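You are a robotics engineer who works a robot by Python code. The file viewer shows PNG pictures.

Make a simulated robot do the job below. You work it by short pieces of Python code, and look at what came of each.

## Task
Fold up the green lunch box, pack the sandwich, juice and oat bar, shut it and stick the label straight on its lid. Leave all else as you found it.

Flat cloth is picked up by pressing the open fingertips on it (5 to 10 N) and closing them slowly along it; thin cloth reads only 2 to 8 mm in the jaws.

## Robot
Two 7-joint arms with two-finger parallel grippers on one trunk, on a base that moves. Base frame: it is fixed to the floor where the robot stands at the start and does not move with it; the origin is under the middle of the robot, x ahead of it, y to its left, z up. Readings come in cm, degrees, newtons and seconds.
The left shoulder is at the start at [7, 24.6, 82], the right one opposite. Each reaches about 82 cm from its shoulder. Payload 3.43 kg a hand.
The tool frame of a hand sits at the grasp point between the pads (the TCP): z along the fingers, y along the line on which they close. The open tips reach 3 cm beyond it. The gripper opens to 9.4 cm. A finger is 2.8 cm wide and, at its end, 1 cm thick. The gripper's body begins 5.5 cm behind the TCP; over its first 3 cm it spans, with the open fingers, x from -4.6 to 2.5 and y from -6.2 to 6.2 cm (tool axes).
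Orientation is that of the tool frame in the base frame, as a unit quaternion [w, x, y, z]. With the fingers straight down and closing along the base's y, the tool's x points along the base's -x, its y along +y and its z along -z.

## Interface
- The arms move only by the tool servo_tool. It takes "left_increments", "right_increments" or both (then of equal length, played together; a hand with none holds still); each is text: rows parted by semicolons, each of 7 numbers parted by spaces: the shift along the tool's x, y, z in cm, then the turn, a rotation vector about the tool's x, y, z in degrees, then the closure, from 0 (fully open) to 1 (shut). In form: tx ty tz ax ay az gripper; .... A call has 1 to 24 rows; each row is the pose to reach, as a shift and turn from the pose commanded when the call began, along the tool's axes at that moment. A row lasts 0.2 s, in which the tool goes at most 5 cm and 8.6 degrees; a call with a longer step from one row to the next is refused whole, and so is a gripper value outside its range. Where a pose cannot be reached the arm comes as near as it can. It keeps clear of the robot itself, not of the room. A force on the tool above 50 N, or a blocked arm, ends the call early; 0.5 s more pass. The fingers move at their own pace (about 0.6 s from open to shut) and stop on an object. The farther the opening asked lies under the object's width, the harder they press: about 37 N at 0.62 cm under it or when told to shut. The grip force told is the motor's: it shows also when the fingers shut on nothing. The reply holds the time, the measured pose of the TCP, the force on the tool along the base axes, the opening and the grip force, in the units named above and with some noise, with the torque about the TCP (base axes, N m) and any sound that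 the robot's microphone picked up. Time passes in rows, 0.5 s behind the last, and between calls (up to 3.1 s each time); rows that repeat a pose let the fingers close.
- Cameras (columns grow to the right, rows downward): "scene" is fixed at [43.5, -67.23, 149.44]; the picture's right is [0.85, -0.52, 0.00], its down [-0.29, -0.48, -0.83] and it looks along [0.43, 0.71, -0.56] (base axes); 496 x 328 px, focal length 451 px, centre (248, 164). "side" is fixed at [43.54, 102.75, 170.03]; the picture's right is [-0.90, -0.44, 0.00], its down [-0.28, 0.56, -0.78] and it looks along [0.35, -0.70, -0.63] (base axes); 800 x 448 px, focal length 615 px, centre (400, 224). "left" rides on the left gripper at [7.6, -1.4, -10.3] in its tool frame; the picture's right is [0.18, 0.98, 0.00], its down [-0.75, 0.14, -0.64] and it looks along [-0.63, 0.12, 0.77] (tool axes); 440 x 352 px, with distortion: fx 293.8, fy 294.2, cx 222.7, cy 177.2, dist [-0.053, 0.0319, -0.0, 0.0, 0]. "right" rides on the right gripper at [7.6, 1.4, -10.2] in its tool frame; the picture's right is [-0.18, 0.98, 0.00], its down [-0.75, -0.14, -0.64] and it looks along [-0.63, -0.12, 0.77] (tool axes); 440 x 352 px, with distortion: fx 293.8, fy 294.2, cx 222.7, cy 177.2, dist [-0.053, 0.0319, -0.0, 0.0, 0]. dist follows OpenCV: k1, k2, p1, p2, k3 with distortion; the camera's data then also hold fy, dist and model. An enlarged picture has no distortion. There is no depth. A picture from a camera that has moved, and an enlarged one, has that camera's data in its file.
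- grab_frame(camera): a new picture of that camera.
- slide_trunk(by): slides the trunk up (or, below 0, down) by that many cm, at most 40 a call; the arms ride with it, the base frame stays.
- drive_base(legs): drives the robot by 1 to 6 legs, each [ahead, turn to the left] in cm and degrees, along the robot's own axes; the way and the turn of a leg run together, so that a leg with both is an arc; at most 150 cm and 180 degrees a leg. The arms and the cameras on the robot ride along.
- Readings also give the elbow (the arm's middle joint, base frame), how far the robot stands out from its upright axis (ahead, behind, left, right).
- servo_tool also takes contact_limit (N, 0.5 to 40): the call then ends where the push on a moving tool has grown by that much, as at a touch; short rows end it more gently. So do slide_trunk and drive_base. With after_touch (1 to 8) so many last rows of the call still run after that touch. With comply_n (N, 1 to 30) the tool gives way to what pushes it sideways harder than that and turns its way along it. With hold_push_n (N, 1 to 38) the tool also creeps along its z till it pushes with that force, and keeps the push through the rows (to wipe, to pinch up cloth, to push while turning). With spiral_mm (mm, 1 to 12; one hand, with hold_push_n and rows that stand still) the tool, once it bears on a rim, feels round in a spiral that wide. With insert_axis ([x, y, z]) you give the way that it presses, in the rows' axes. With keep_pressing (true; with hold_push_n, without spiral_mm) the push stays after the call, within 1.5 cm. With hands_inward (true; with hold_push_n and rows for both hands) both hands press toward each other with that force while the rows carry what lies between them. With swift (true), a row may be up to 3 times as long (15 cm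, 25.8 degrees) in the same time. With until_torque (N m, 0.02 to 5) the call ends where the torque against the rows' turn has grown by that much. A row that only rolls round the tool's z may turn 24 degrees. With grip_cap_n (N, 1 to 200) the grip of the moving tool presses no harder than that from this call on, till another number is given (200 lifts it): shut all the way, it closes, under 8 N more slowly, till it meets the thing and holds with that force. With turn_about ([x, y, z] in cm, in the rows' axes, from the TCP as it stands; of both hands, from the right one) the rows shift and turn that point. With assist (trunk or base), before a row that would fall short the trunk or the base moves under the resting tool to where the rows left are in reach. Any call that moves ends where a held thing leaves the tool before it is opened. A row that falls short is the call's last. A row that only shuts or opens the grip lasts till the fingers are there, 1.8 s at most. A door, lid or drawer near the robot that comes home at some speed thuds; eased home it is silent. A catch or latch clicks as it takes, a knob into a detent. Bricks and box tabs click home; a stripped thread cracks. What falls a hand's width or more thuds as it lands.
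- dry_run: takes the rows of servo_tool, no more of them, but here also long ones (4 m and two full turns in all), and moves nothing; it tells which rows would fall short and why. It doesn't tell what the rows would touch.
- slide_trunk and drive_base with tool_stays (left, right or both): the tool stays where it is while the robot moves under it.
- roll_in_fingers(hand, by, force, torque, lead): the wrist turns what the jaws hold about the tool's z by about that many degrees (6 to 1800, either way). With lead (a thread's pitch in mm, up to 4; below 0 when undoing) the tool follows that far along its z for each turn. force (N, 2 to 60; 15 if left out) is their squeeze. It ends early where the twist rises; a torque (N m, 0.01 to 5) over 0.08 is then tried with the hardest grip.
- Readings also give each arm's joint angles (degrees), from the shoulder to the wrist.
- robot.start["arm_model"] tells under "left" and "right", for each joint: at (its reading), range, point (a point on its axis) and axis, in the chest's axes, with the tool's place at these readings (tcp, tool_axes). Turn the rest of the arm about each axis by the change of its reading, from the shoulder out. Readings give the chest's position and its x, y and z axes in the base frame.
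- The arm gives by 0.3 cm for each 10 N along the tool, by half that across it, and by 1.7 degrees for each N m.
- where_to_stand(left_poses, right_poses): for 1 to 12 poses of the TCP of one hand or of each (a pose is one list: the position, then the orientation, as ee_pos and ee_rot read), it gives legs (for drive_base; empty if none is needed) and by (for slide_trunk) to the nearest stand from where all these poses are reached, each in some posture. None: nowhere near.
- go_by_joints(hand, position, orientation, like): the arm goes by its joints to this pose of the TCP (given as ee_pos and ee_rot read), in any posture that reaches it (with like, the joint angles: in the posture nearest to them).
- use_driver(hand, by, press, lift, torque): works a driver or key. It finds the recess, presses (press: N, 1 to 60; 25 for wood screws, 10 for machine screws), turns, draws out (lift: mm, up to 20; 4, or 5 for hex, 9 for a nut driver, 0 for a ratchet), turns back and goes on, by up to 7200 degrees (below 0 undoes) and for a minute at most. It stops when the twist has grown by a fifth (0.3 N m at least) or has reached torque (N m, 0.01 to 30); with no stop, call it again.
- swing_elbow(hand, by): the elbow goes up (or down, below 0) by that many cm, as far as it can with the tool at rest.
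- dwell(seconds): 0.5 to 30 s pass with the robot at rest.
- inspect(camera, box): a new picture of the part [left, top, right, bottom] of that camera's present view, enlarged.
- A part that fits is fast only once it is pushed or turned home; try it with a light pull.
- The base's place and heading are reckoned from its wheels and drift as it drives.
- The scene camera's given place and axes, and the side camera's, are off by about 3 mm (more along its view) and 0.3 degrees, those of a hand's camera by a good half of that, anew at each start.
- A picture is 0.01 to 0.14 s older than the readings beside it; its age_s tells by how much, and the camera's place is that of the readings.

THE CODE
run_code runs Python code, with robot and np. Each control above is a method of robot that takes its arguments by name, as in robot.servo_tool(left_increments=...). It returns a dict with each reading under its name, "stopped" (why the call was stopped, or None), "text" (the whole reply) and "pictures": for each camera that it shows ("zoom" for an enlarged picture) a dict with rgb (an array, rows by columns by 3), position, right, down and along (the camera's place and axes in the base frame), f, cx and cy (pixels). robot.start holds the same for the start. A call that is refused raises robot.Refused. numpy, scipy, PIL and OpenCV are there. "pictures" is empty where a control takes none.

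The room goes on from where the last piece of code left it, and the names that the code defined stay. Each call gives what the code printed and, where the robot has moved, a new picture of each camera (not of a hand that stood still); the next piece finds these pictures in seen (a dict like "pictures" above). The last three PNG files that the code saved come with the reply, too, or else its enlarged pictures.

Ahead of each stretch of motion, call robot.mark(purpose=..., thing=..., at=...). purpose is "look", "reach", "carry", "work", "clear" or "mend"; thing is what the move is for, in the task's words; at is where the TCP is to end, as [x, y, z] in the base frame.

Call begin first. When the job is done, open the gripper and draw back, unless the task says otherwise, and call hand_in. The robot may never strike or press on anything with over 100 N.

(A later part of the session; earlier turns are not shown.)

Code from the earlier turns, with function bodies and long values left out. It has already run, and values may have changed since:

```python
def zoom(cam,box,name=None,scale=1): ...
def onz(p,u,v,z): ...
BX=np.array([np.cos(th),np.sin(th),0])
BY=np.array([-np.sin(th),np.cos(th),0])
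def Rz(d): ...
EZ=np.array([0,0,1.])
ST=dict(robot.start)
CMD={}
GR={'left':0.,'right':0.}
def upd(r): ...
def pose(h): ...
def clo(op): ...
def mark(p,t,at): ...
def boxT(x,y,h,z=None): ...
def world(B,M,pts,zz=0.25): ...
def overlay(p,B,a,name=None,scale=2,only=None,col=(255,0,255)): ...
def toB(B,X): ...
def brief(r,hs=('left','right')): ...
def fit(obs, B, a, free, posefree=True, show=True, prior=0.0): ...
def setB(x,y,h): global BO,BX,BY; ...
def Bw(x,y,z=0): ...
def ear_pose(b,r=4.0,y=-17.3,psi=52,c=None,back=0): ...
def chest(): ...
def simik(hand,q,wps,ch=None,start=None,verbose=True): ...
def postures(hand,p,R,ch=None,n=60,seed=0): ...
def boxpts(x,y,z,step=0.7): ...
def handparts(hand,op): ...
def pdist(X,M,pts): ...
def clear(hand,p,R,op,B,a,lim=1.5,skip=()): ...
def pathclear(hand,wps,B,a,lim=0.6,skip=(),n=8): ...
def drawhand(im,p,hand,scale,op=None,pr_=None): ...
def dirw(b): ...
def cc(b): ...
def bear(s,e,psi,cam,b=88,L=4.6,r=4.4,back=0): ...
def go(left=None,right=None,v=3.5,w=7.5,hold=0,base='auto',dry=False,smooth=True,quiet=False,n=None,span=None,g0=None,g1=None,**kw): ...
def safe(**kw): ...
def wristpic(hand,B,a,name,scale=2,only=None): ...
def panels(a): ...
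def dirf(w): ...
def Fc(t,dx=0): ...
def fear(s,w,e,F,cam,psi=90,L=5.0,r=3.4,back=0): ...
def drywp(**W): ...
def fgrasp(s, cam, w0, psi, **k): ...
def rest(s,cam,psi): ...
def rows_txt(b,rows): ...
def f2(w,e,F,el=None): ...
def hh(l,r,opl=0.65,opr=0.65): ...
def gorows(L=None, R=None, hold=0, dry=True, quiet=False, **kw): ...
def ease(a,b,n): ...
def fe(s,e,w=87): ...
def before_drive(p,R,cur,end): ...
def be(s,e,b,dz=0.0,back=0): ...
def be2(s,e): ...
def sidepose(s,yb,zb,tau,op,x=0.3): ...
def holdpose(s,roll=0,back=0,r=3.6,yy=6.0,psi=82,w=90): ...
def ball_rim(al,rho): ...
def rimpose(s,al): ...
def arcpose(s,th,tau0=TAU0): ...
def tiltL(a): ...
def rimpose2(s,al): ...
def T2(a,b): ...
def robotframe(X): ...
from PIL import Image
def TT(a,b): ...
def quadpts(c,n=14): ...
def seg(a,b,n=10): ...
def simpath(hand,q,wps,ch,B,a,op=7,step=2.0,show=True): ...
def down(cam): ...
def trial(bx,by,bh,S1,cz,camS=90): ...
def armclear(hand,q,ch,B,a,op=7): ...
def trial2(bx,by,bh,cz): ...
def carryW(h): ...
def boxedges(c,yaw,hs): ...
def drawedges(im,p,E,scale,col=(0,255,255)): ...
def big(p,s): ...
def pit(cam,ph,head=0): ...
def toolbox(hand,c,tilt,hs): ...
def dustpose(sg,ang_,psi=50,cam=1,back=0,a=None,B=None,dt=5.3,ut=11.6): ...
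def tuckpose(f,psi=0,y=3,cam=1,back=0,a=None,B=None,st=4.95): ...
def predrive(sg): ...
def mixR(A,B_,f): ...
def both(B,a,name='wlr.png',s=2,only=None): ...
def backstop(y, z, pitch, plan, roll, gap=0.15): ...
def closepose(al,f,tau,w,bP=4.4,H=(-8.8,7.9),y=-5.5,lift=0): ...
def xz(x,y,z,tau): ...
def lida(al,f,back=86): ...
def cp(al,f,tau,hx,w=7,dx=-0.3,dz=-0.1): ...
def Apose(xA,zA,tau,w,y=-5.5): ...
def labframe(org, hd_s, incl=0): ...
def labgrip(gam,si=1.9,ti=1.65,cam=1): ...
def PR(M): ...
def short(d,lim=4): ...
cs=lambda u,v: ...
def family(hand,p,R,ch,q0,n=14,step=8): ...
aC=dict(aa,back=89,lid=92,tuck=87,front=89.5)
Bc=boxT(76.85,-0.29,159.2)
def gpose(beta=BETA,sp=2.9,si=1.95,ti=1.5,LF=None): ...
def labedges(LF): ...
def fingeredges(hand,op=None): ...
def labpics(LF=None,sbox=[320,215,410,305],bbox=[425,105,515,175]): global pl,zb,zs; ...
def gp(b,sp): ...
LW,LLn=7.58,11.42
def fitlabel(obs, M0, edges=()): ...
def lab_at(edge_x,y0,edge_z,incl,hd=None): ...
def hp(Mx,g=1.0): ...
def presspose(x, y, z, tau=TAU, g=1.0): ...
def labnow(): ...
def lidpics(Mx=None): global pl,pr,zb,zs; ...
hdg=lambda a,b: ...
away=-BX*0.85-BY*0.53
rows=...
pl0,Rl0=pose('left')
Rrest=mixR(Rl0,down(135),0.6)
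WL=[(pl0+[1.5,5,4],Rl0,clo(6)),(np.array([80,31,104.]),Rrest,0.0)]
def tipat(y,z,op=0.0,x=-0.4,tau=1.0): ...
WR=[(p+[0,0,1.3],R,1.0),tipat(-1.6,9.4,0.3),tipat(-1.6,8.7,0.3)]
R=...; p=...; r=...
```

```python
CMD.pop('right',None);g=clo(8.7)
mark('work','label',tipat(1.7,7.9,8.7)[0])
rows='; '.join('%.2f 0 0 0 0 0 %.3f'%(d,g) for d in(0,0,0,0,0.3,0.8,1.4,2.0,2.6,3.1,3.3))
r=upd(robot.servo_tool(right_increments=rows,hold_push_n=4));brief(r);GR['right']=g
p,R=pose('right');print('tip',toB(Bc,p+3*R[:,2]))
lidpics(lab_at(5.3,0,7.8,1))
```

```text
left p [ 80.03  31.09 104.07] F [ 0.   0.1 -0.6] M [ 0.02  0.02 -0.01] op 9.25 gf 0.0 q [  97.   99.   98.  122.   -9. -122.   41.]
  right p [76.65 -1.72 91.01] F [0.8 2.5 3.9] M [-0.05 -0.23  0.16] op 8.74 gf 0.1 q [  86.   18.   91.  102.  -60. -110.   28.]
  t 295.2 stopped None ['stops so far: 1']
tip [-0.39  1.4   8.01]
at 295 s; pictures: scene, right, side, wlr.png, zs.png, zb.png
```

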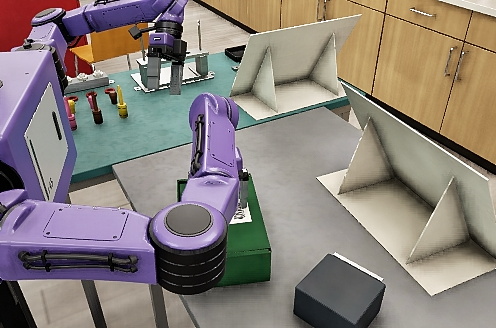

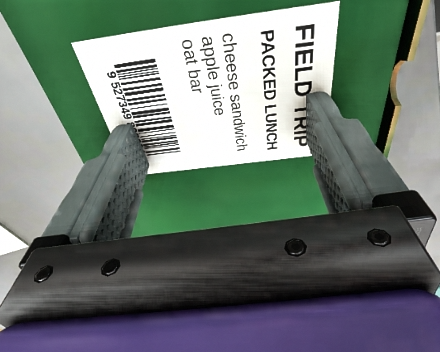

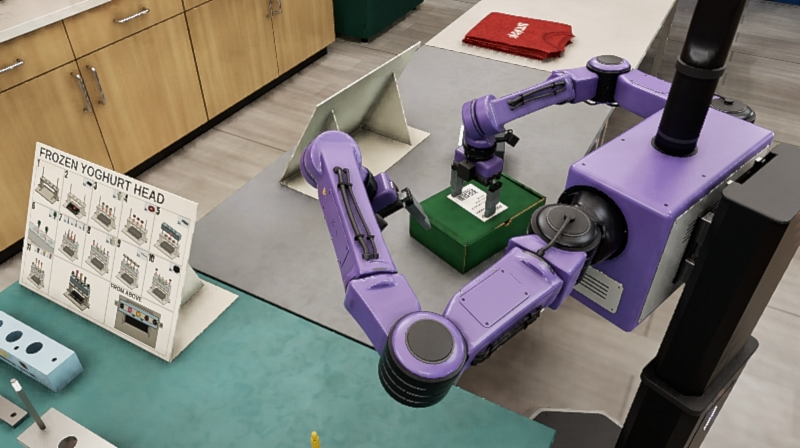

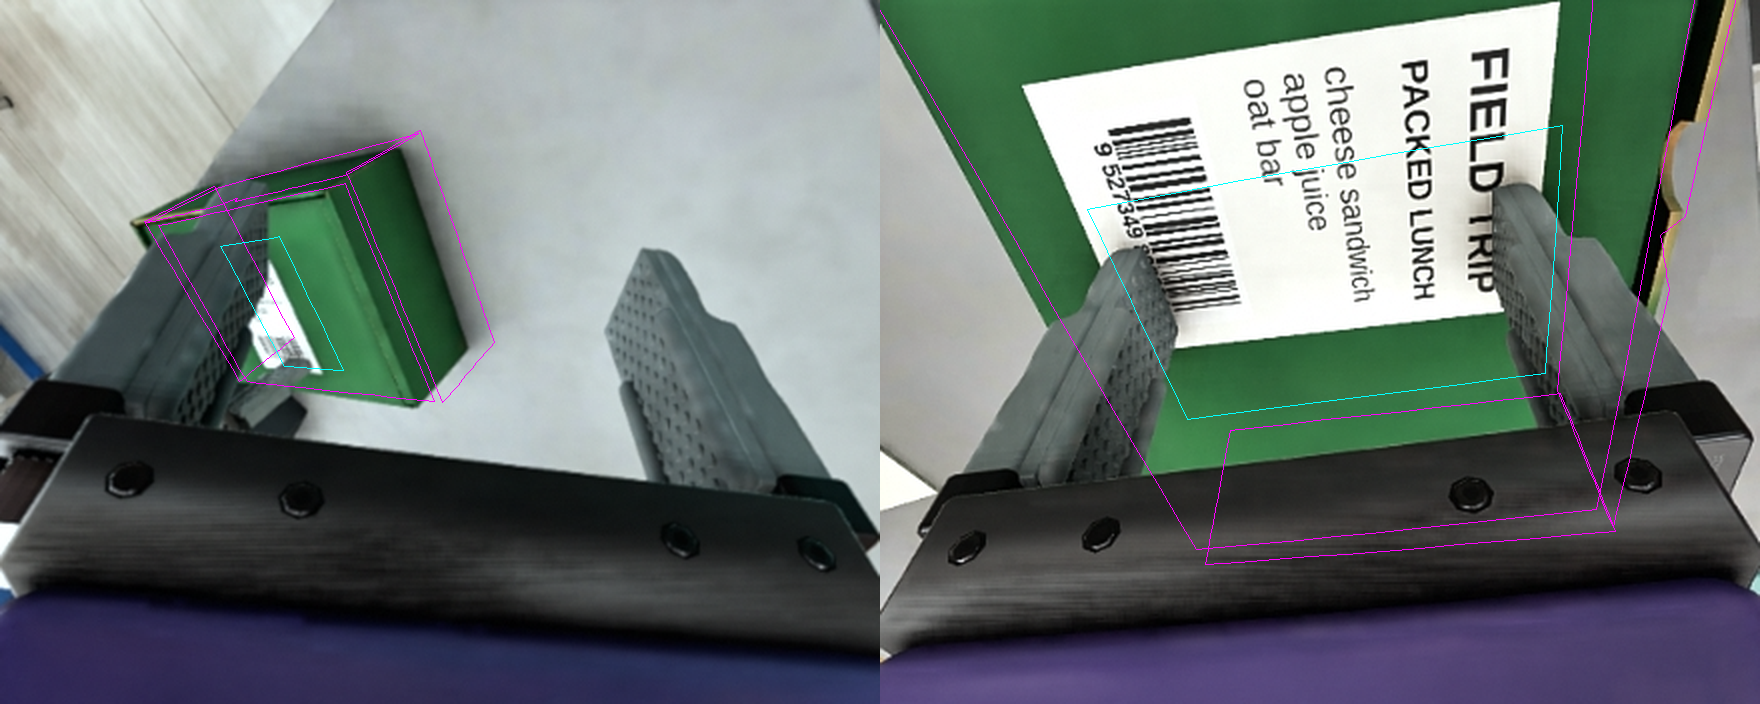

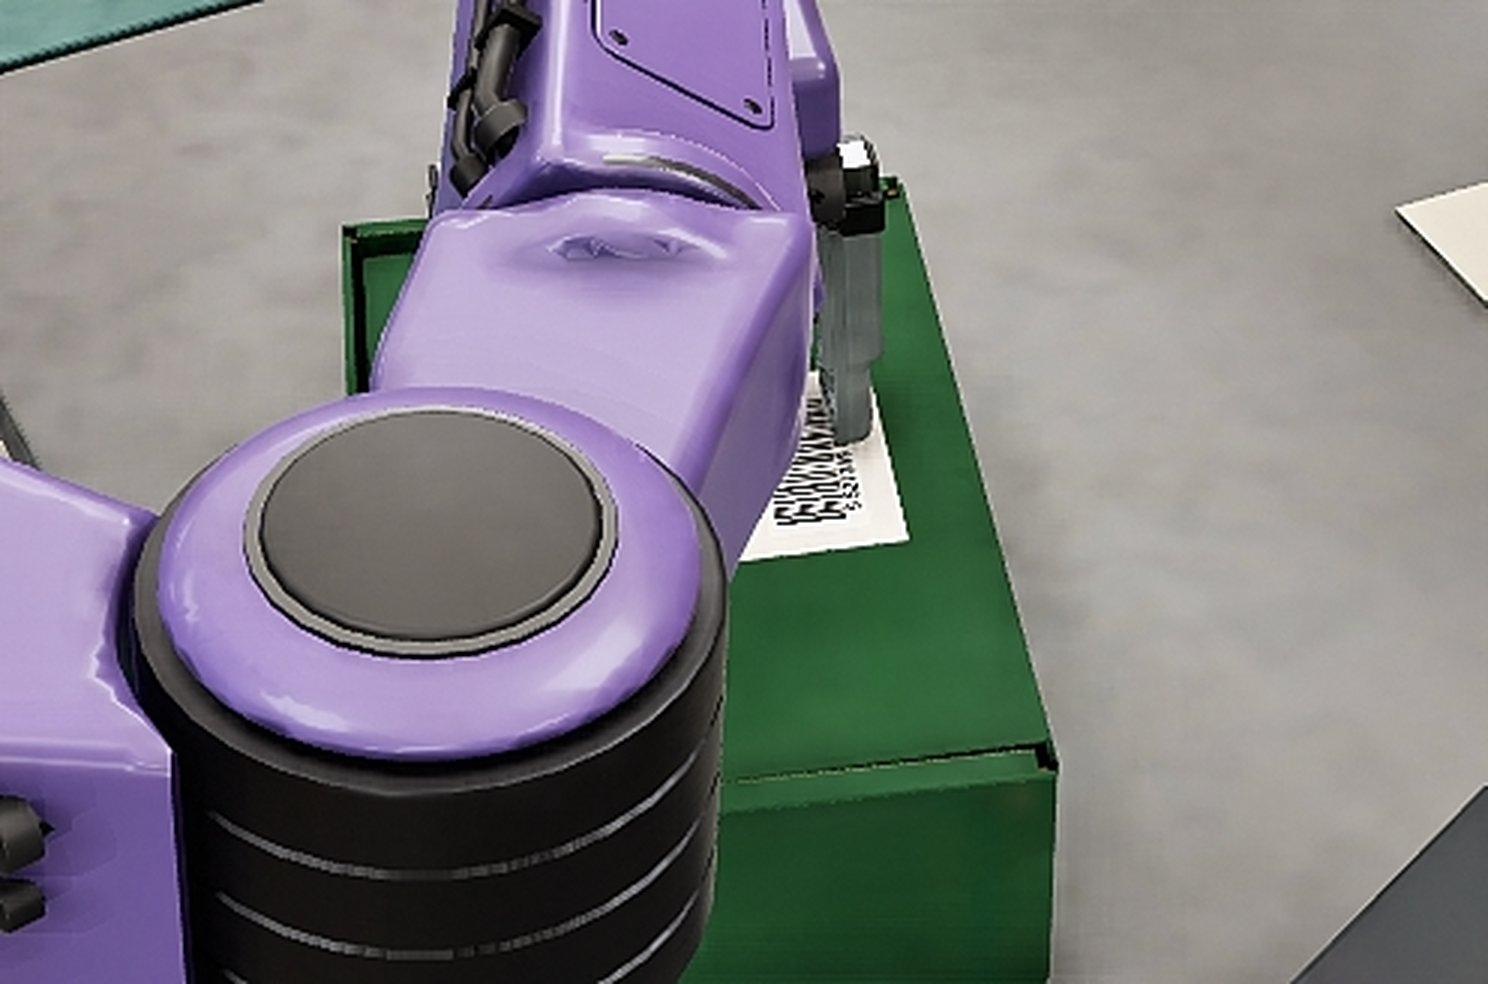

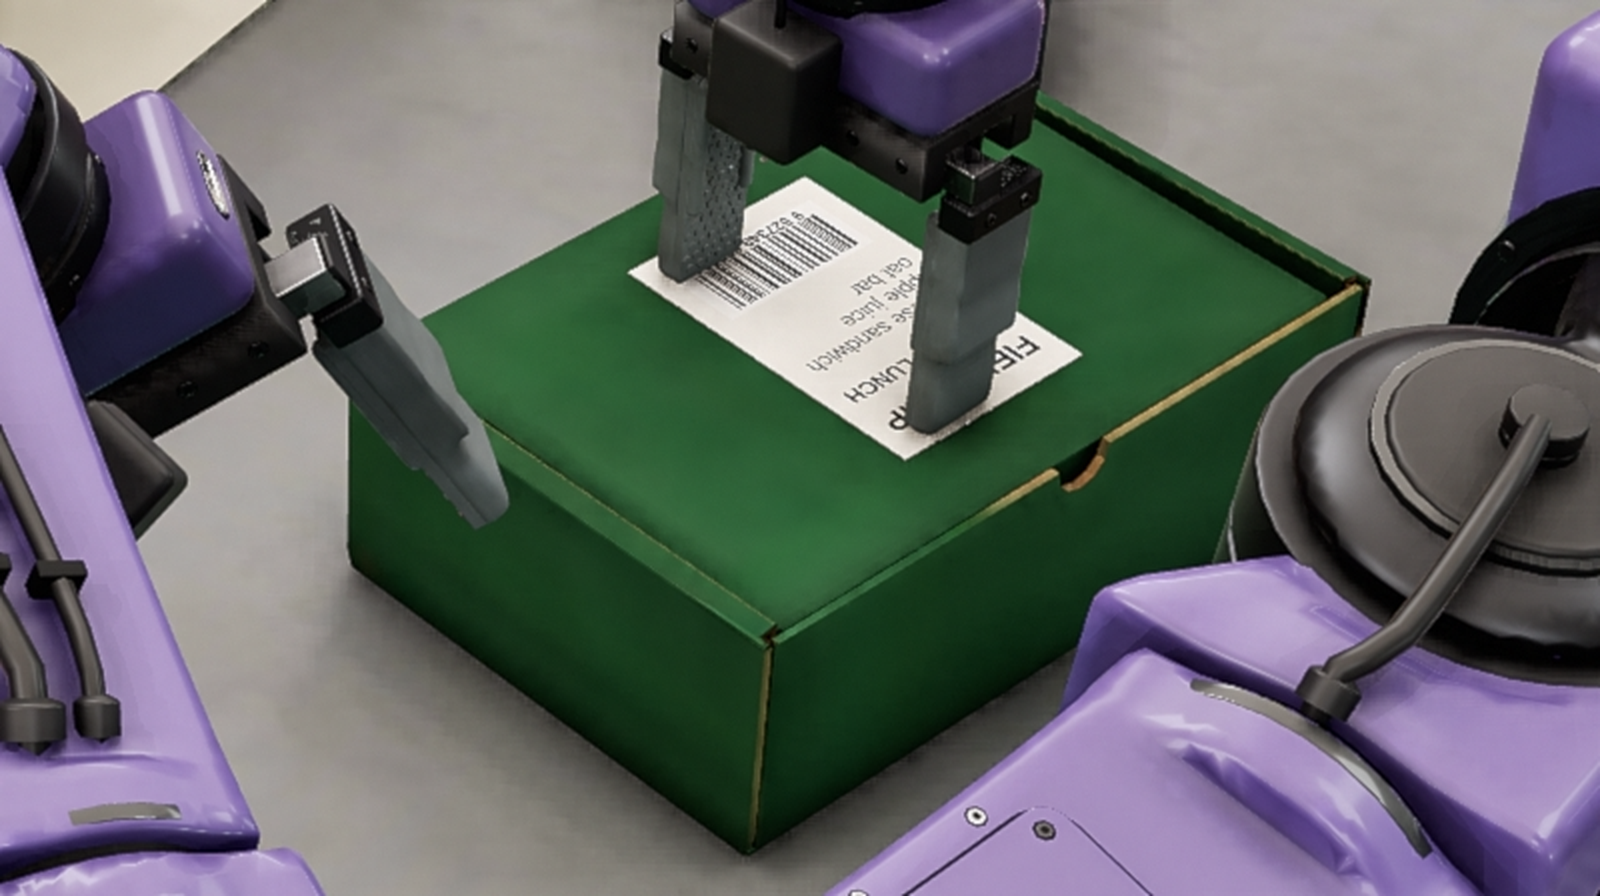

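```python
p,R=pose('right');mark('work','label and lunch box',p-BX*3-BY*2.5)
seq=[(0,0,0.4),(0,0,0.8),(0,0,1),(0,0,1),(0,0,1),(-0.2,-0.25,1),(-0.65,-0.8,1),(-1.25,-1.5,1),(-1.85,-2.2,1),(-2.3,-2.75,1),(-2.5,-3,1)]
rows='; '.join('%.2f %.2f 0 %.2f 0 0 %.3f'%(a,b,c,g) for a,b,c in seq)
r=upd(robot.servo_tool(right_increments=rows,hold_push_n=14));brief(r);CMD.pop('right',None)
p,R=pose('right');print('tip',toB(Bc,p+3*R[:,2]))
```

```text
left p [ 79.82  31.1  104.2 ] F [ 0.5 -0.7 -0.2] M [-0.01  0.    0.  ] op 9.25 gf 0.0 q [  97.   99.   98.  122.   -9. -122.   41.]
  right p [80.19 -0.69 90.89] F [-6.6 -0.9 13.2] M [-0.06  0.33  0.  ] op 8.75 gf 0.1 q [  86.   12.   90.   92.  -60. -109.   23.]
  t 297.9 stopped None ['stops so far: 1']
tip [-3.35 -0.81  7.89]
at 298 s; pictures: scene, right, side
```

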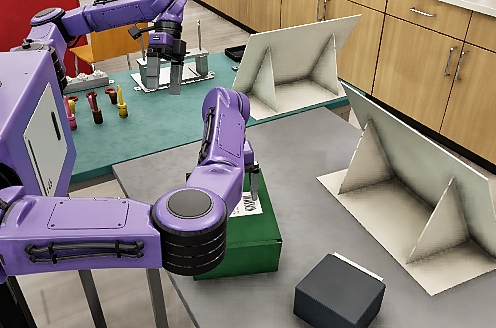

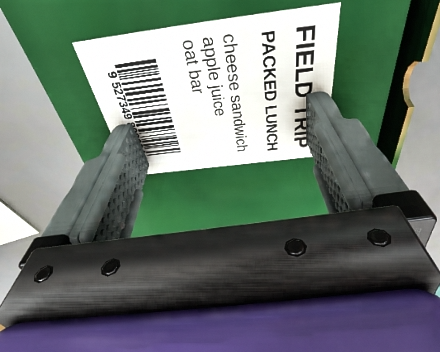

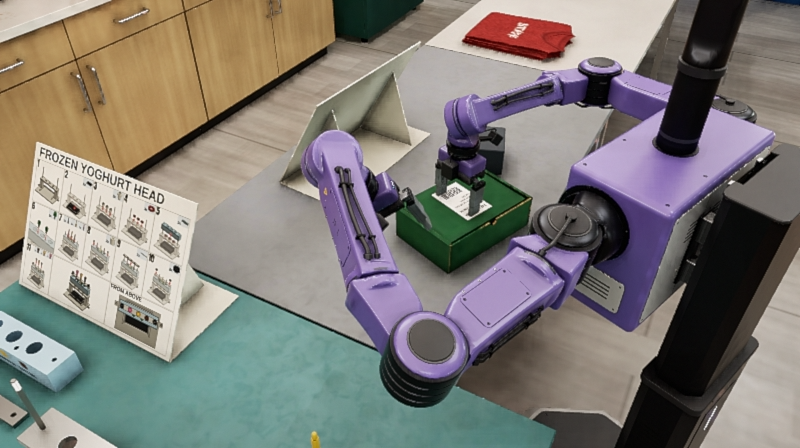

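```python
zs=zoom('scene',[185,190,295,290],'zs.png',3);zb=zoom('side',[390,165,540,280],'zb.png',2)
```

```text
at 298 s; pictures: zs.png, zb.png
```

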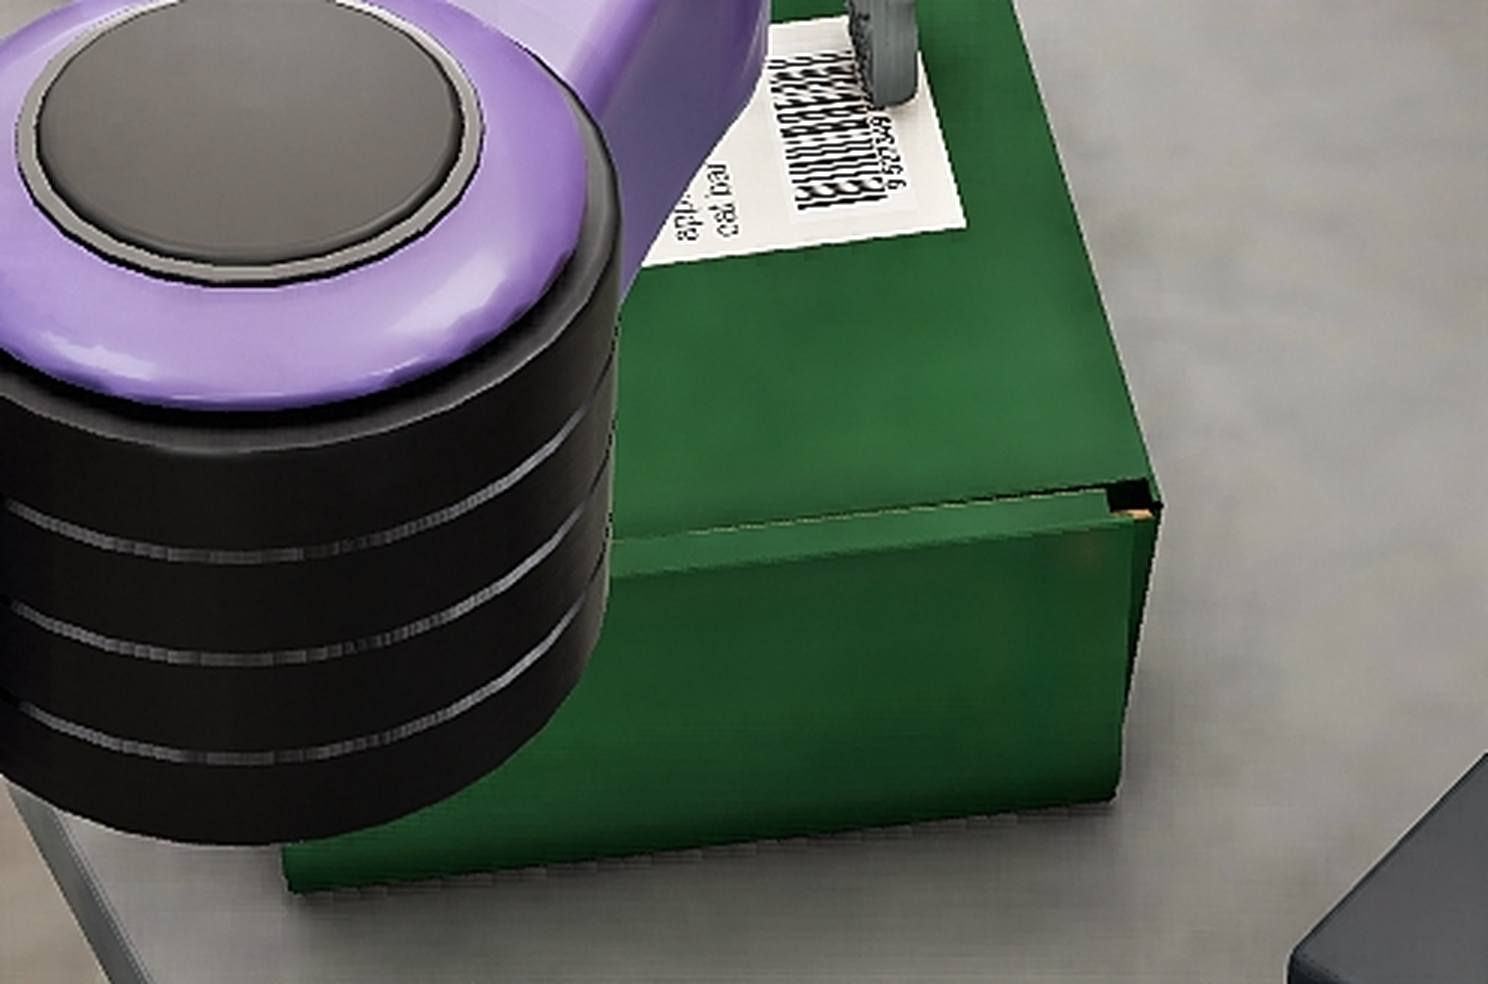

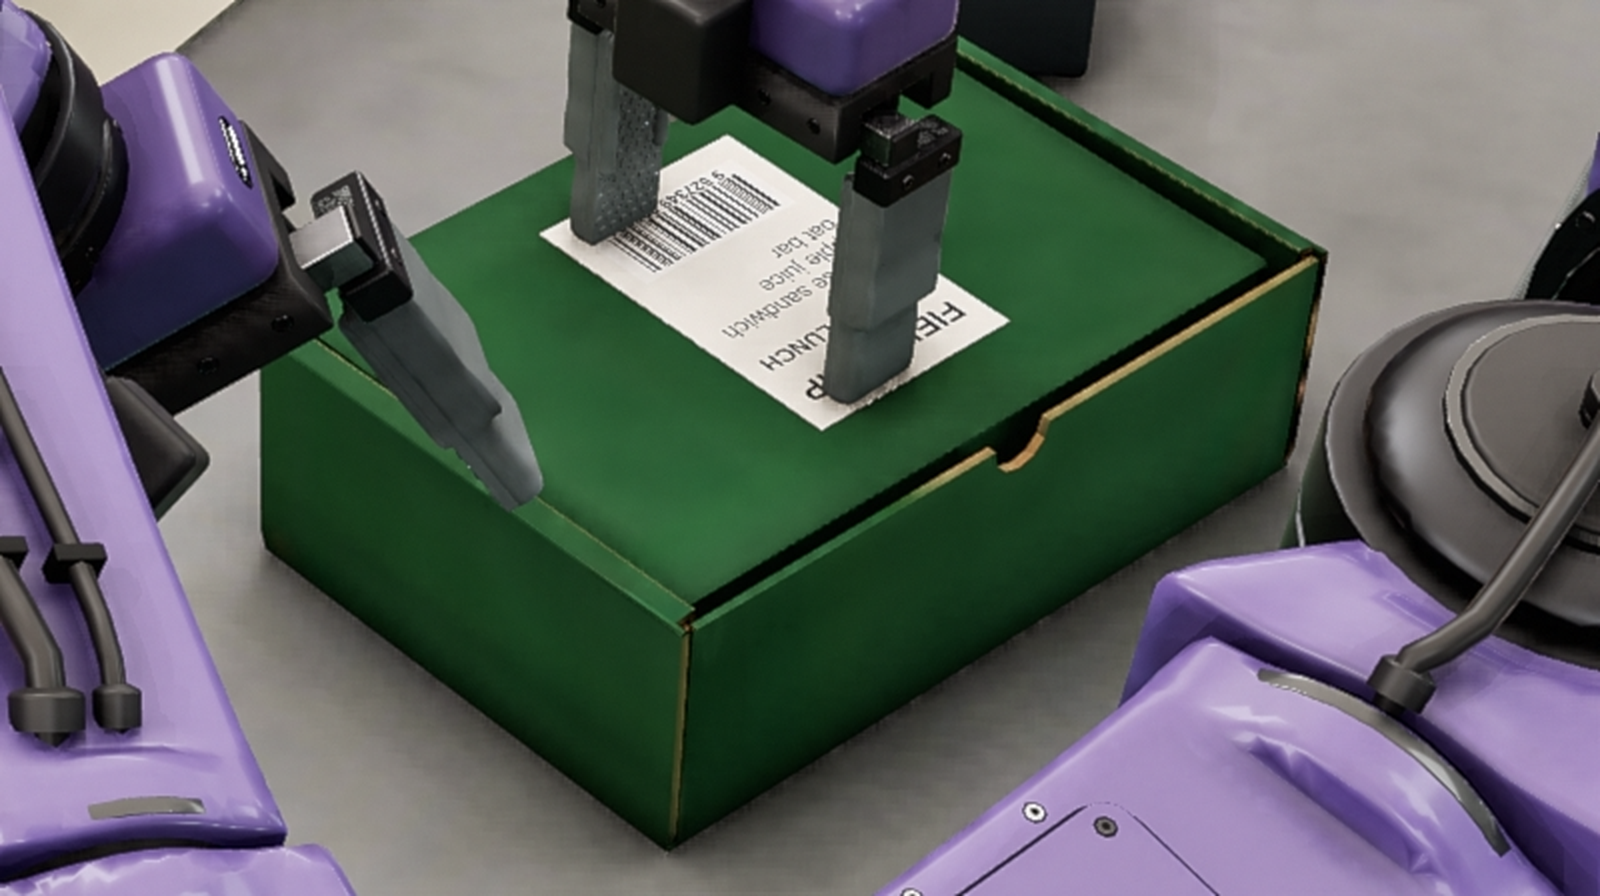

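```python
p,R=pose('right');mark('mend','lid of the lunch box',p+BX*0.7)
rows='; '.join('0 %.2f 0 0 0 0 %.3f'%(b,g) for b in(0.15,0.4,0.62,0.72))
r=upd(robot.servo_tool(right_increments=rows,hold_push_n=11));brief(r);CMD.pop('right',None)
p,R=pose('right');pEnd=np.array([62,-30,106.]);mark('clear','lunch box',pEnd)
WR=[(p+[0,0,2.5],R,g),(p+[-3,-6,10],R,0.0),(np.array([70,-22,105.]),down(250),0.0),(pEnd+[2,-4,0],down(250),0.0)]
simpath('right',ST['right_joint angles'],WR,chest(),Bc,aC,op=9)
r=safe(right=WR,v=4)
zs=zoom('scene',[175,150,305,290],'zs.png',3);zb=zoom('side',[390,165,540,280],'zb.png',2)
```

```text
left p [ 80.    30.87 104.07] F [ 0.3  0.3 -0.2] M [ 0.02 -0.01  0.02] op 9.25 gf 0.1 q [  97.   99.   98.  122.   -9. -122.   41.]
  right p [79.61 -0.5  90.9 ] F [ 0.2 -3.2 11.9] M [-0.03  0.27  0.01] op 8.75 gf 0.7 q [  87.   12.   90.   94.  -60. -109.   24.]
  t 299.1 stopped None ['stops so far: 1']
   q [ 102.   74.   99.  115.  -27. -137.    2.] elb [ 33. -42. 115.] err 0.0 margin (27, 6) {'hand-back': (1.2, array([80., -0., 92.])), 'hand-lid': (0.9, array([80., -0., 92.]))}
dry 12 every row is in reach
  left p [ 80.03  31.04 104.05] F [ 0.3 -1.   0.7] M [-0.05  0.01 -0.01] op 9.25 gf 0.0 q [  98.   99.   98.  122.   -9. -122.   41.]
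  right p [ 63.87 -33.76 105.67] F [-0.1 -0.8 -0.8] M [-0.01 -0.02  0.01] op 9.27 gf 0.1 q [ 101.   75.  100.  116.  -27. -136.    2.]
  t 302.1 stopped None ['stops so far: 1']
  err right [-0.13  0.24 -0.33] 0.3 rows 12
at 302 s; pictures: scene, right, side, zs.png, zb.png
```

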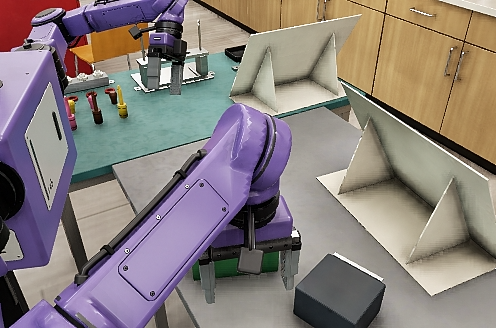

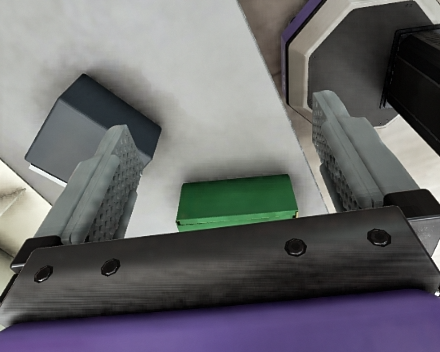

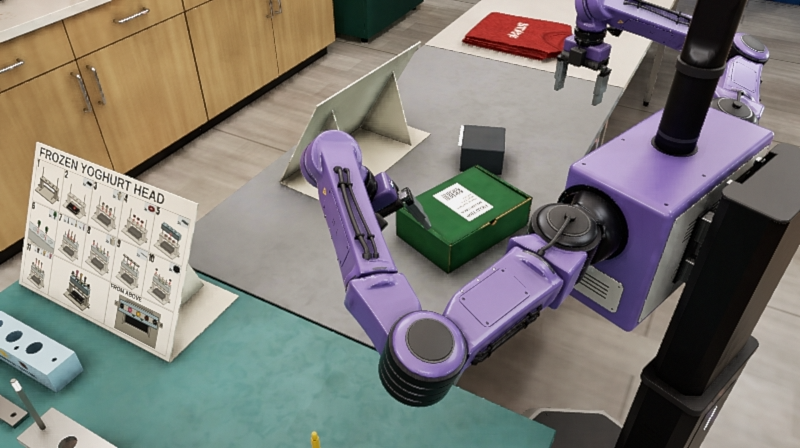

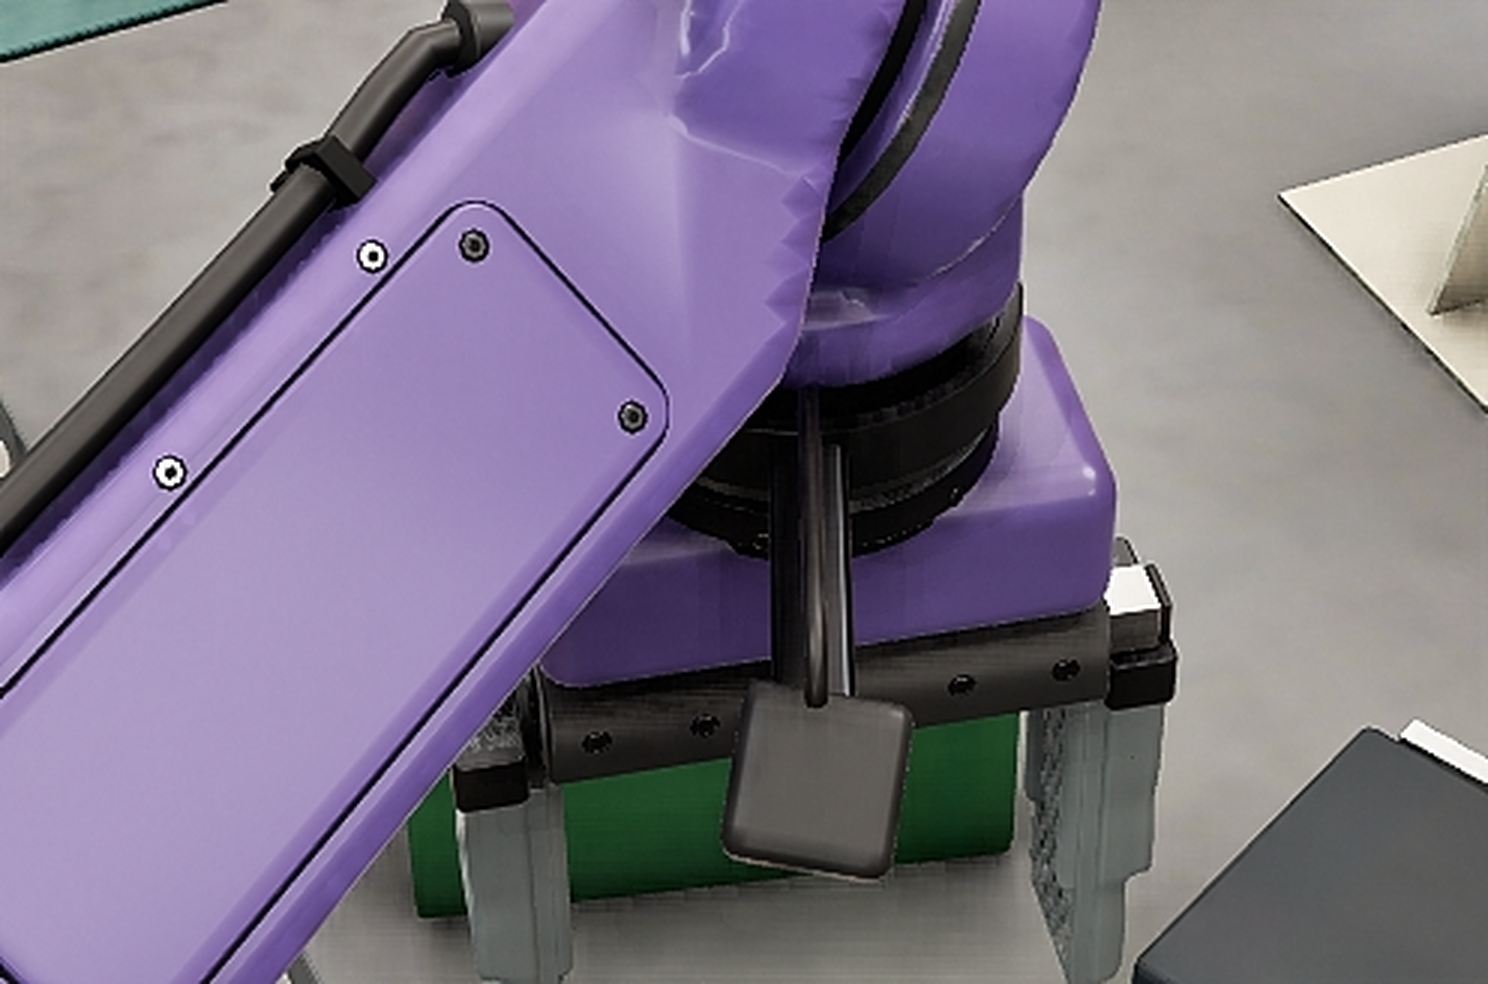

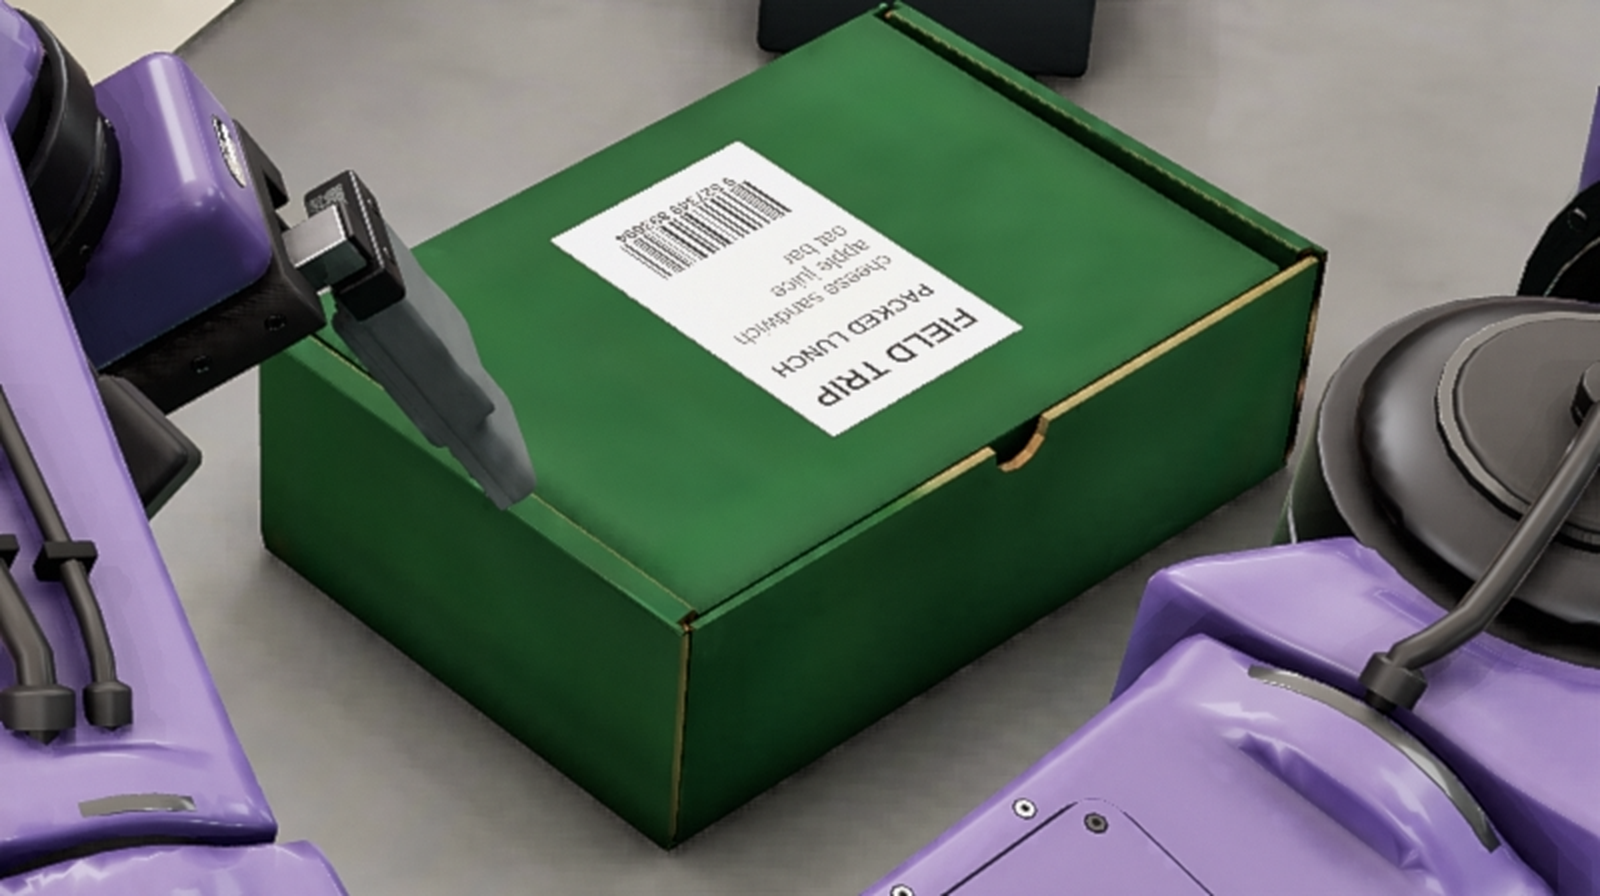

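```python
c=[onz(zb,551/2,240/2,88.45),onz(zb,739/2,141/2,88.45),onz(zb,1022/2,327/2,88.25),onz(zb,834/2,436/2,88.25)]
print('label short edges',hdg(c[0],c[1]),hdg(c[3],c[2]),'long edges',hdg(c[0],c[3]),hdg(c[1],c[2]))
print('lid back edge',hdg(onz(zb,415/2,248/2,88.5),onz(zb,879/2,9/2,88.5)),'front wall',hdg(onz(zb,697/2,629/2,88.4),onz(zb,1316/2,259/2,88.4)),'left rim',hdg(onz(zb,261/2,362/2,88.5),onz(zb,684/2,632/2,88.5)))
ps=robot.grab_frame(camera='side')['pictures']['side'];pc=robot.grab_frame(camera='scene')['pictures']['scene']
S0=robot.start['pictures']
Image.fromarray(np.vstack([S0['side']['rgb'],ps['rgb']])).resize((1200,1344),Image.LANCZOS).save('cmp_side.png')
Image.fromarray(np.hstack([S0['scene']['rgb'],pc['rgb']])).resize((1736,574),Image.LANCZOS).save('cmp_scene.png')
```

```text
label short edges -113.0 -112.9 long edges 156.5 156.2
lid back edge -113.1 front wall -112.9 left rim 160.4
at 302 s; pictures: cmp_side.png, cmp_scene.png
```

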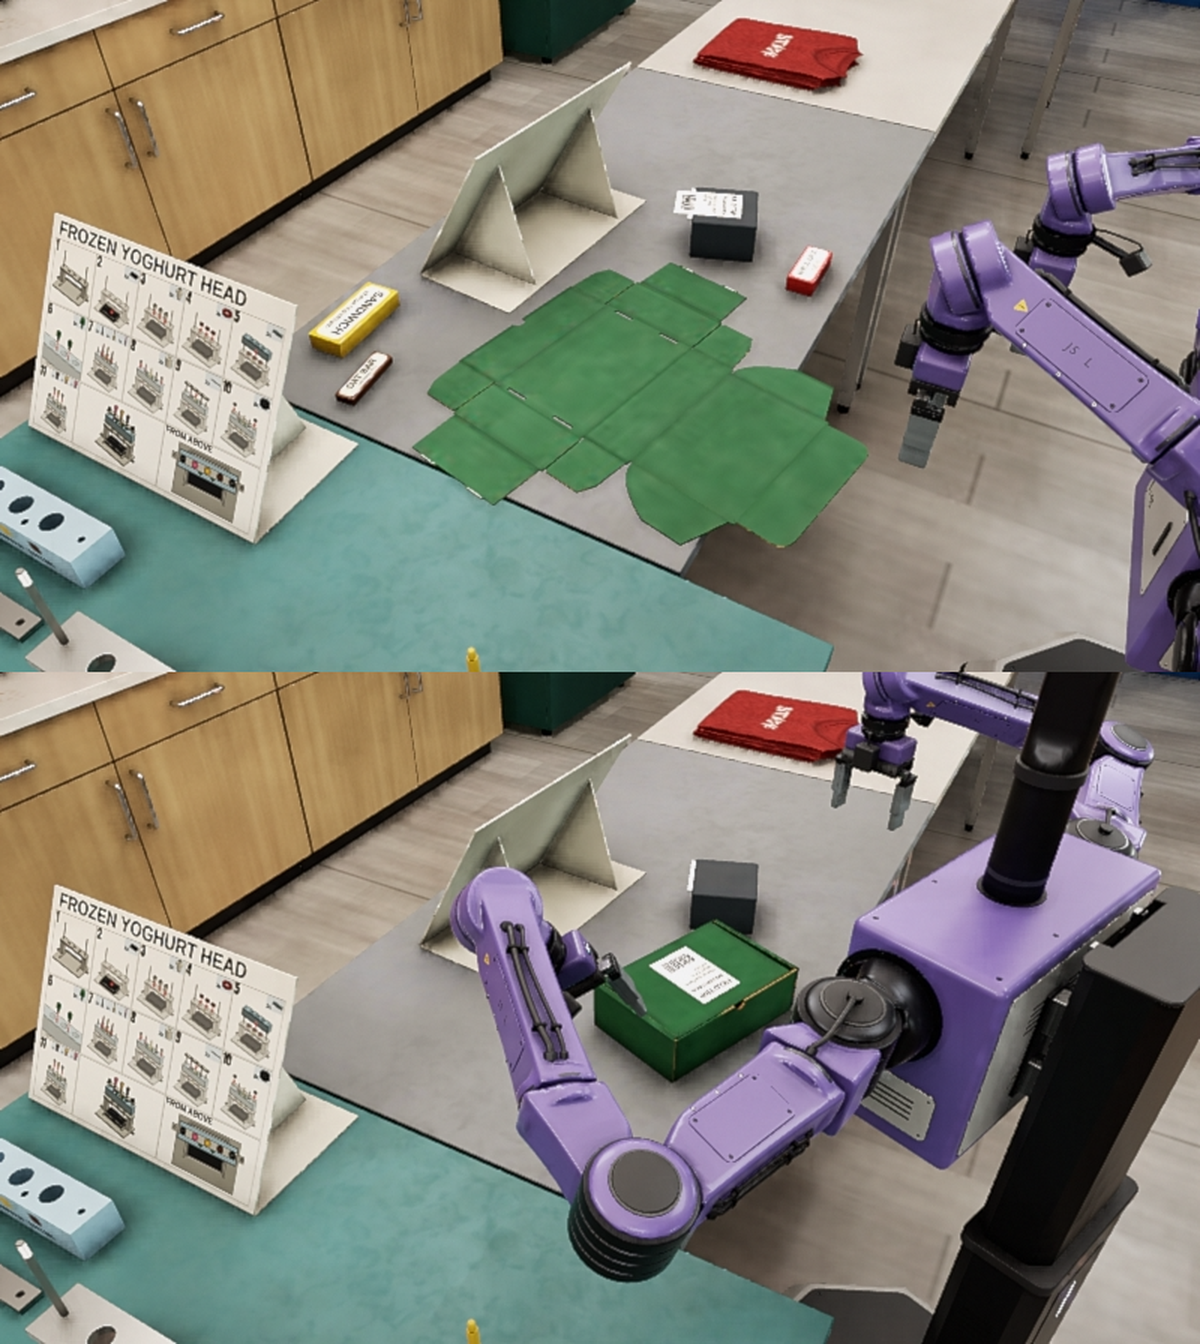

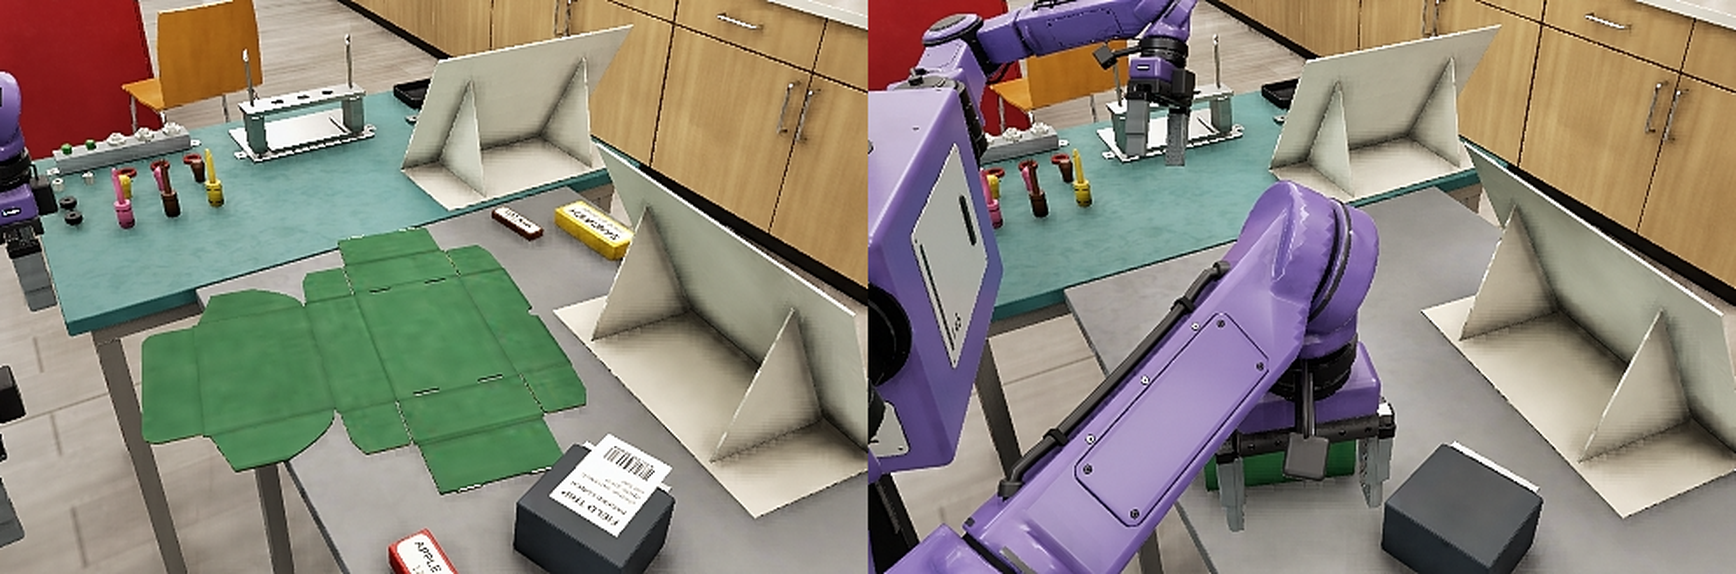

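Request:
hand_in()

```text
Handed in.
```

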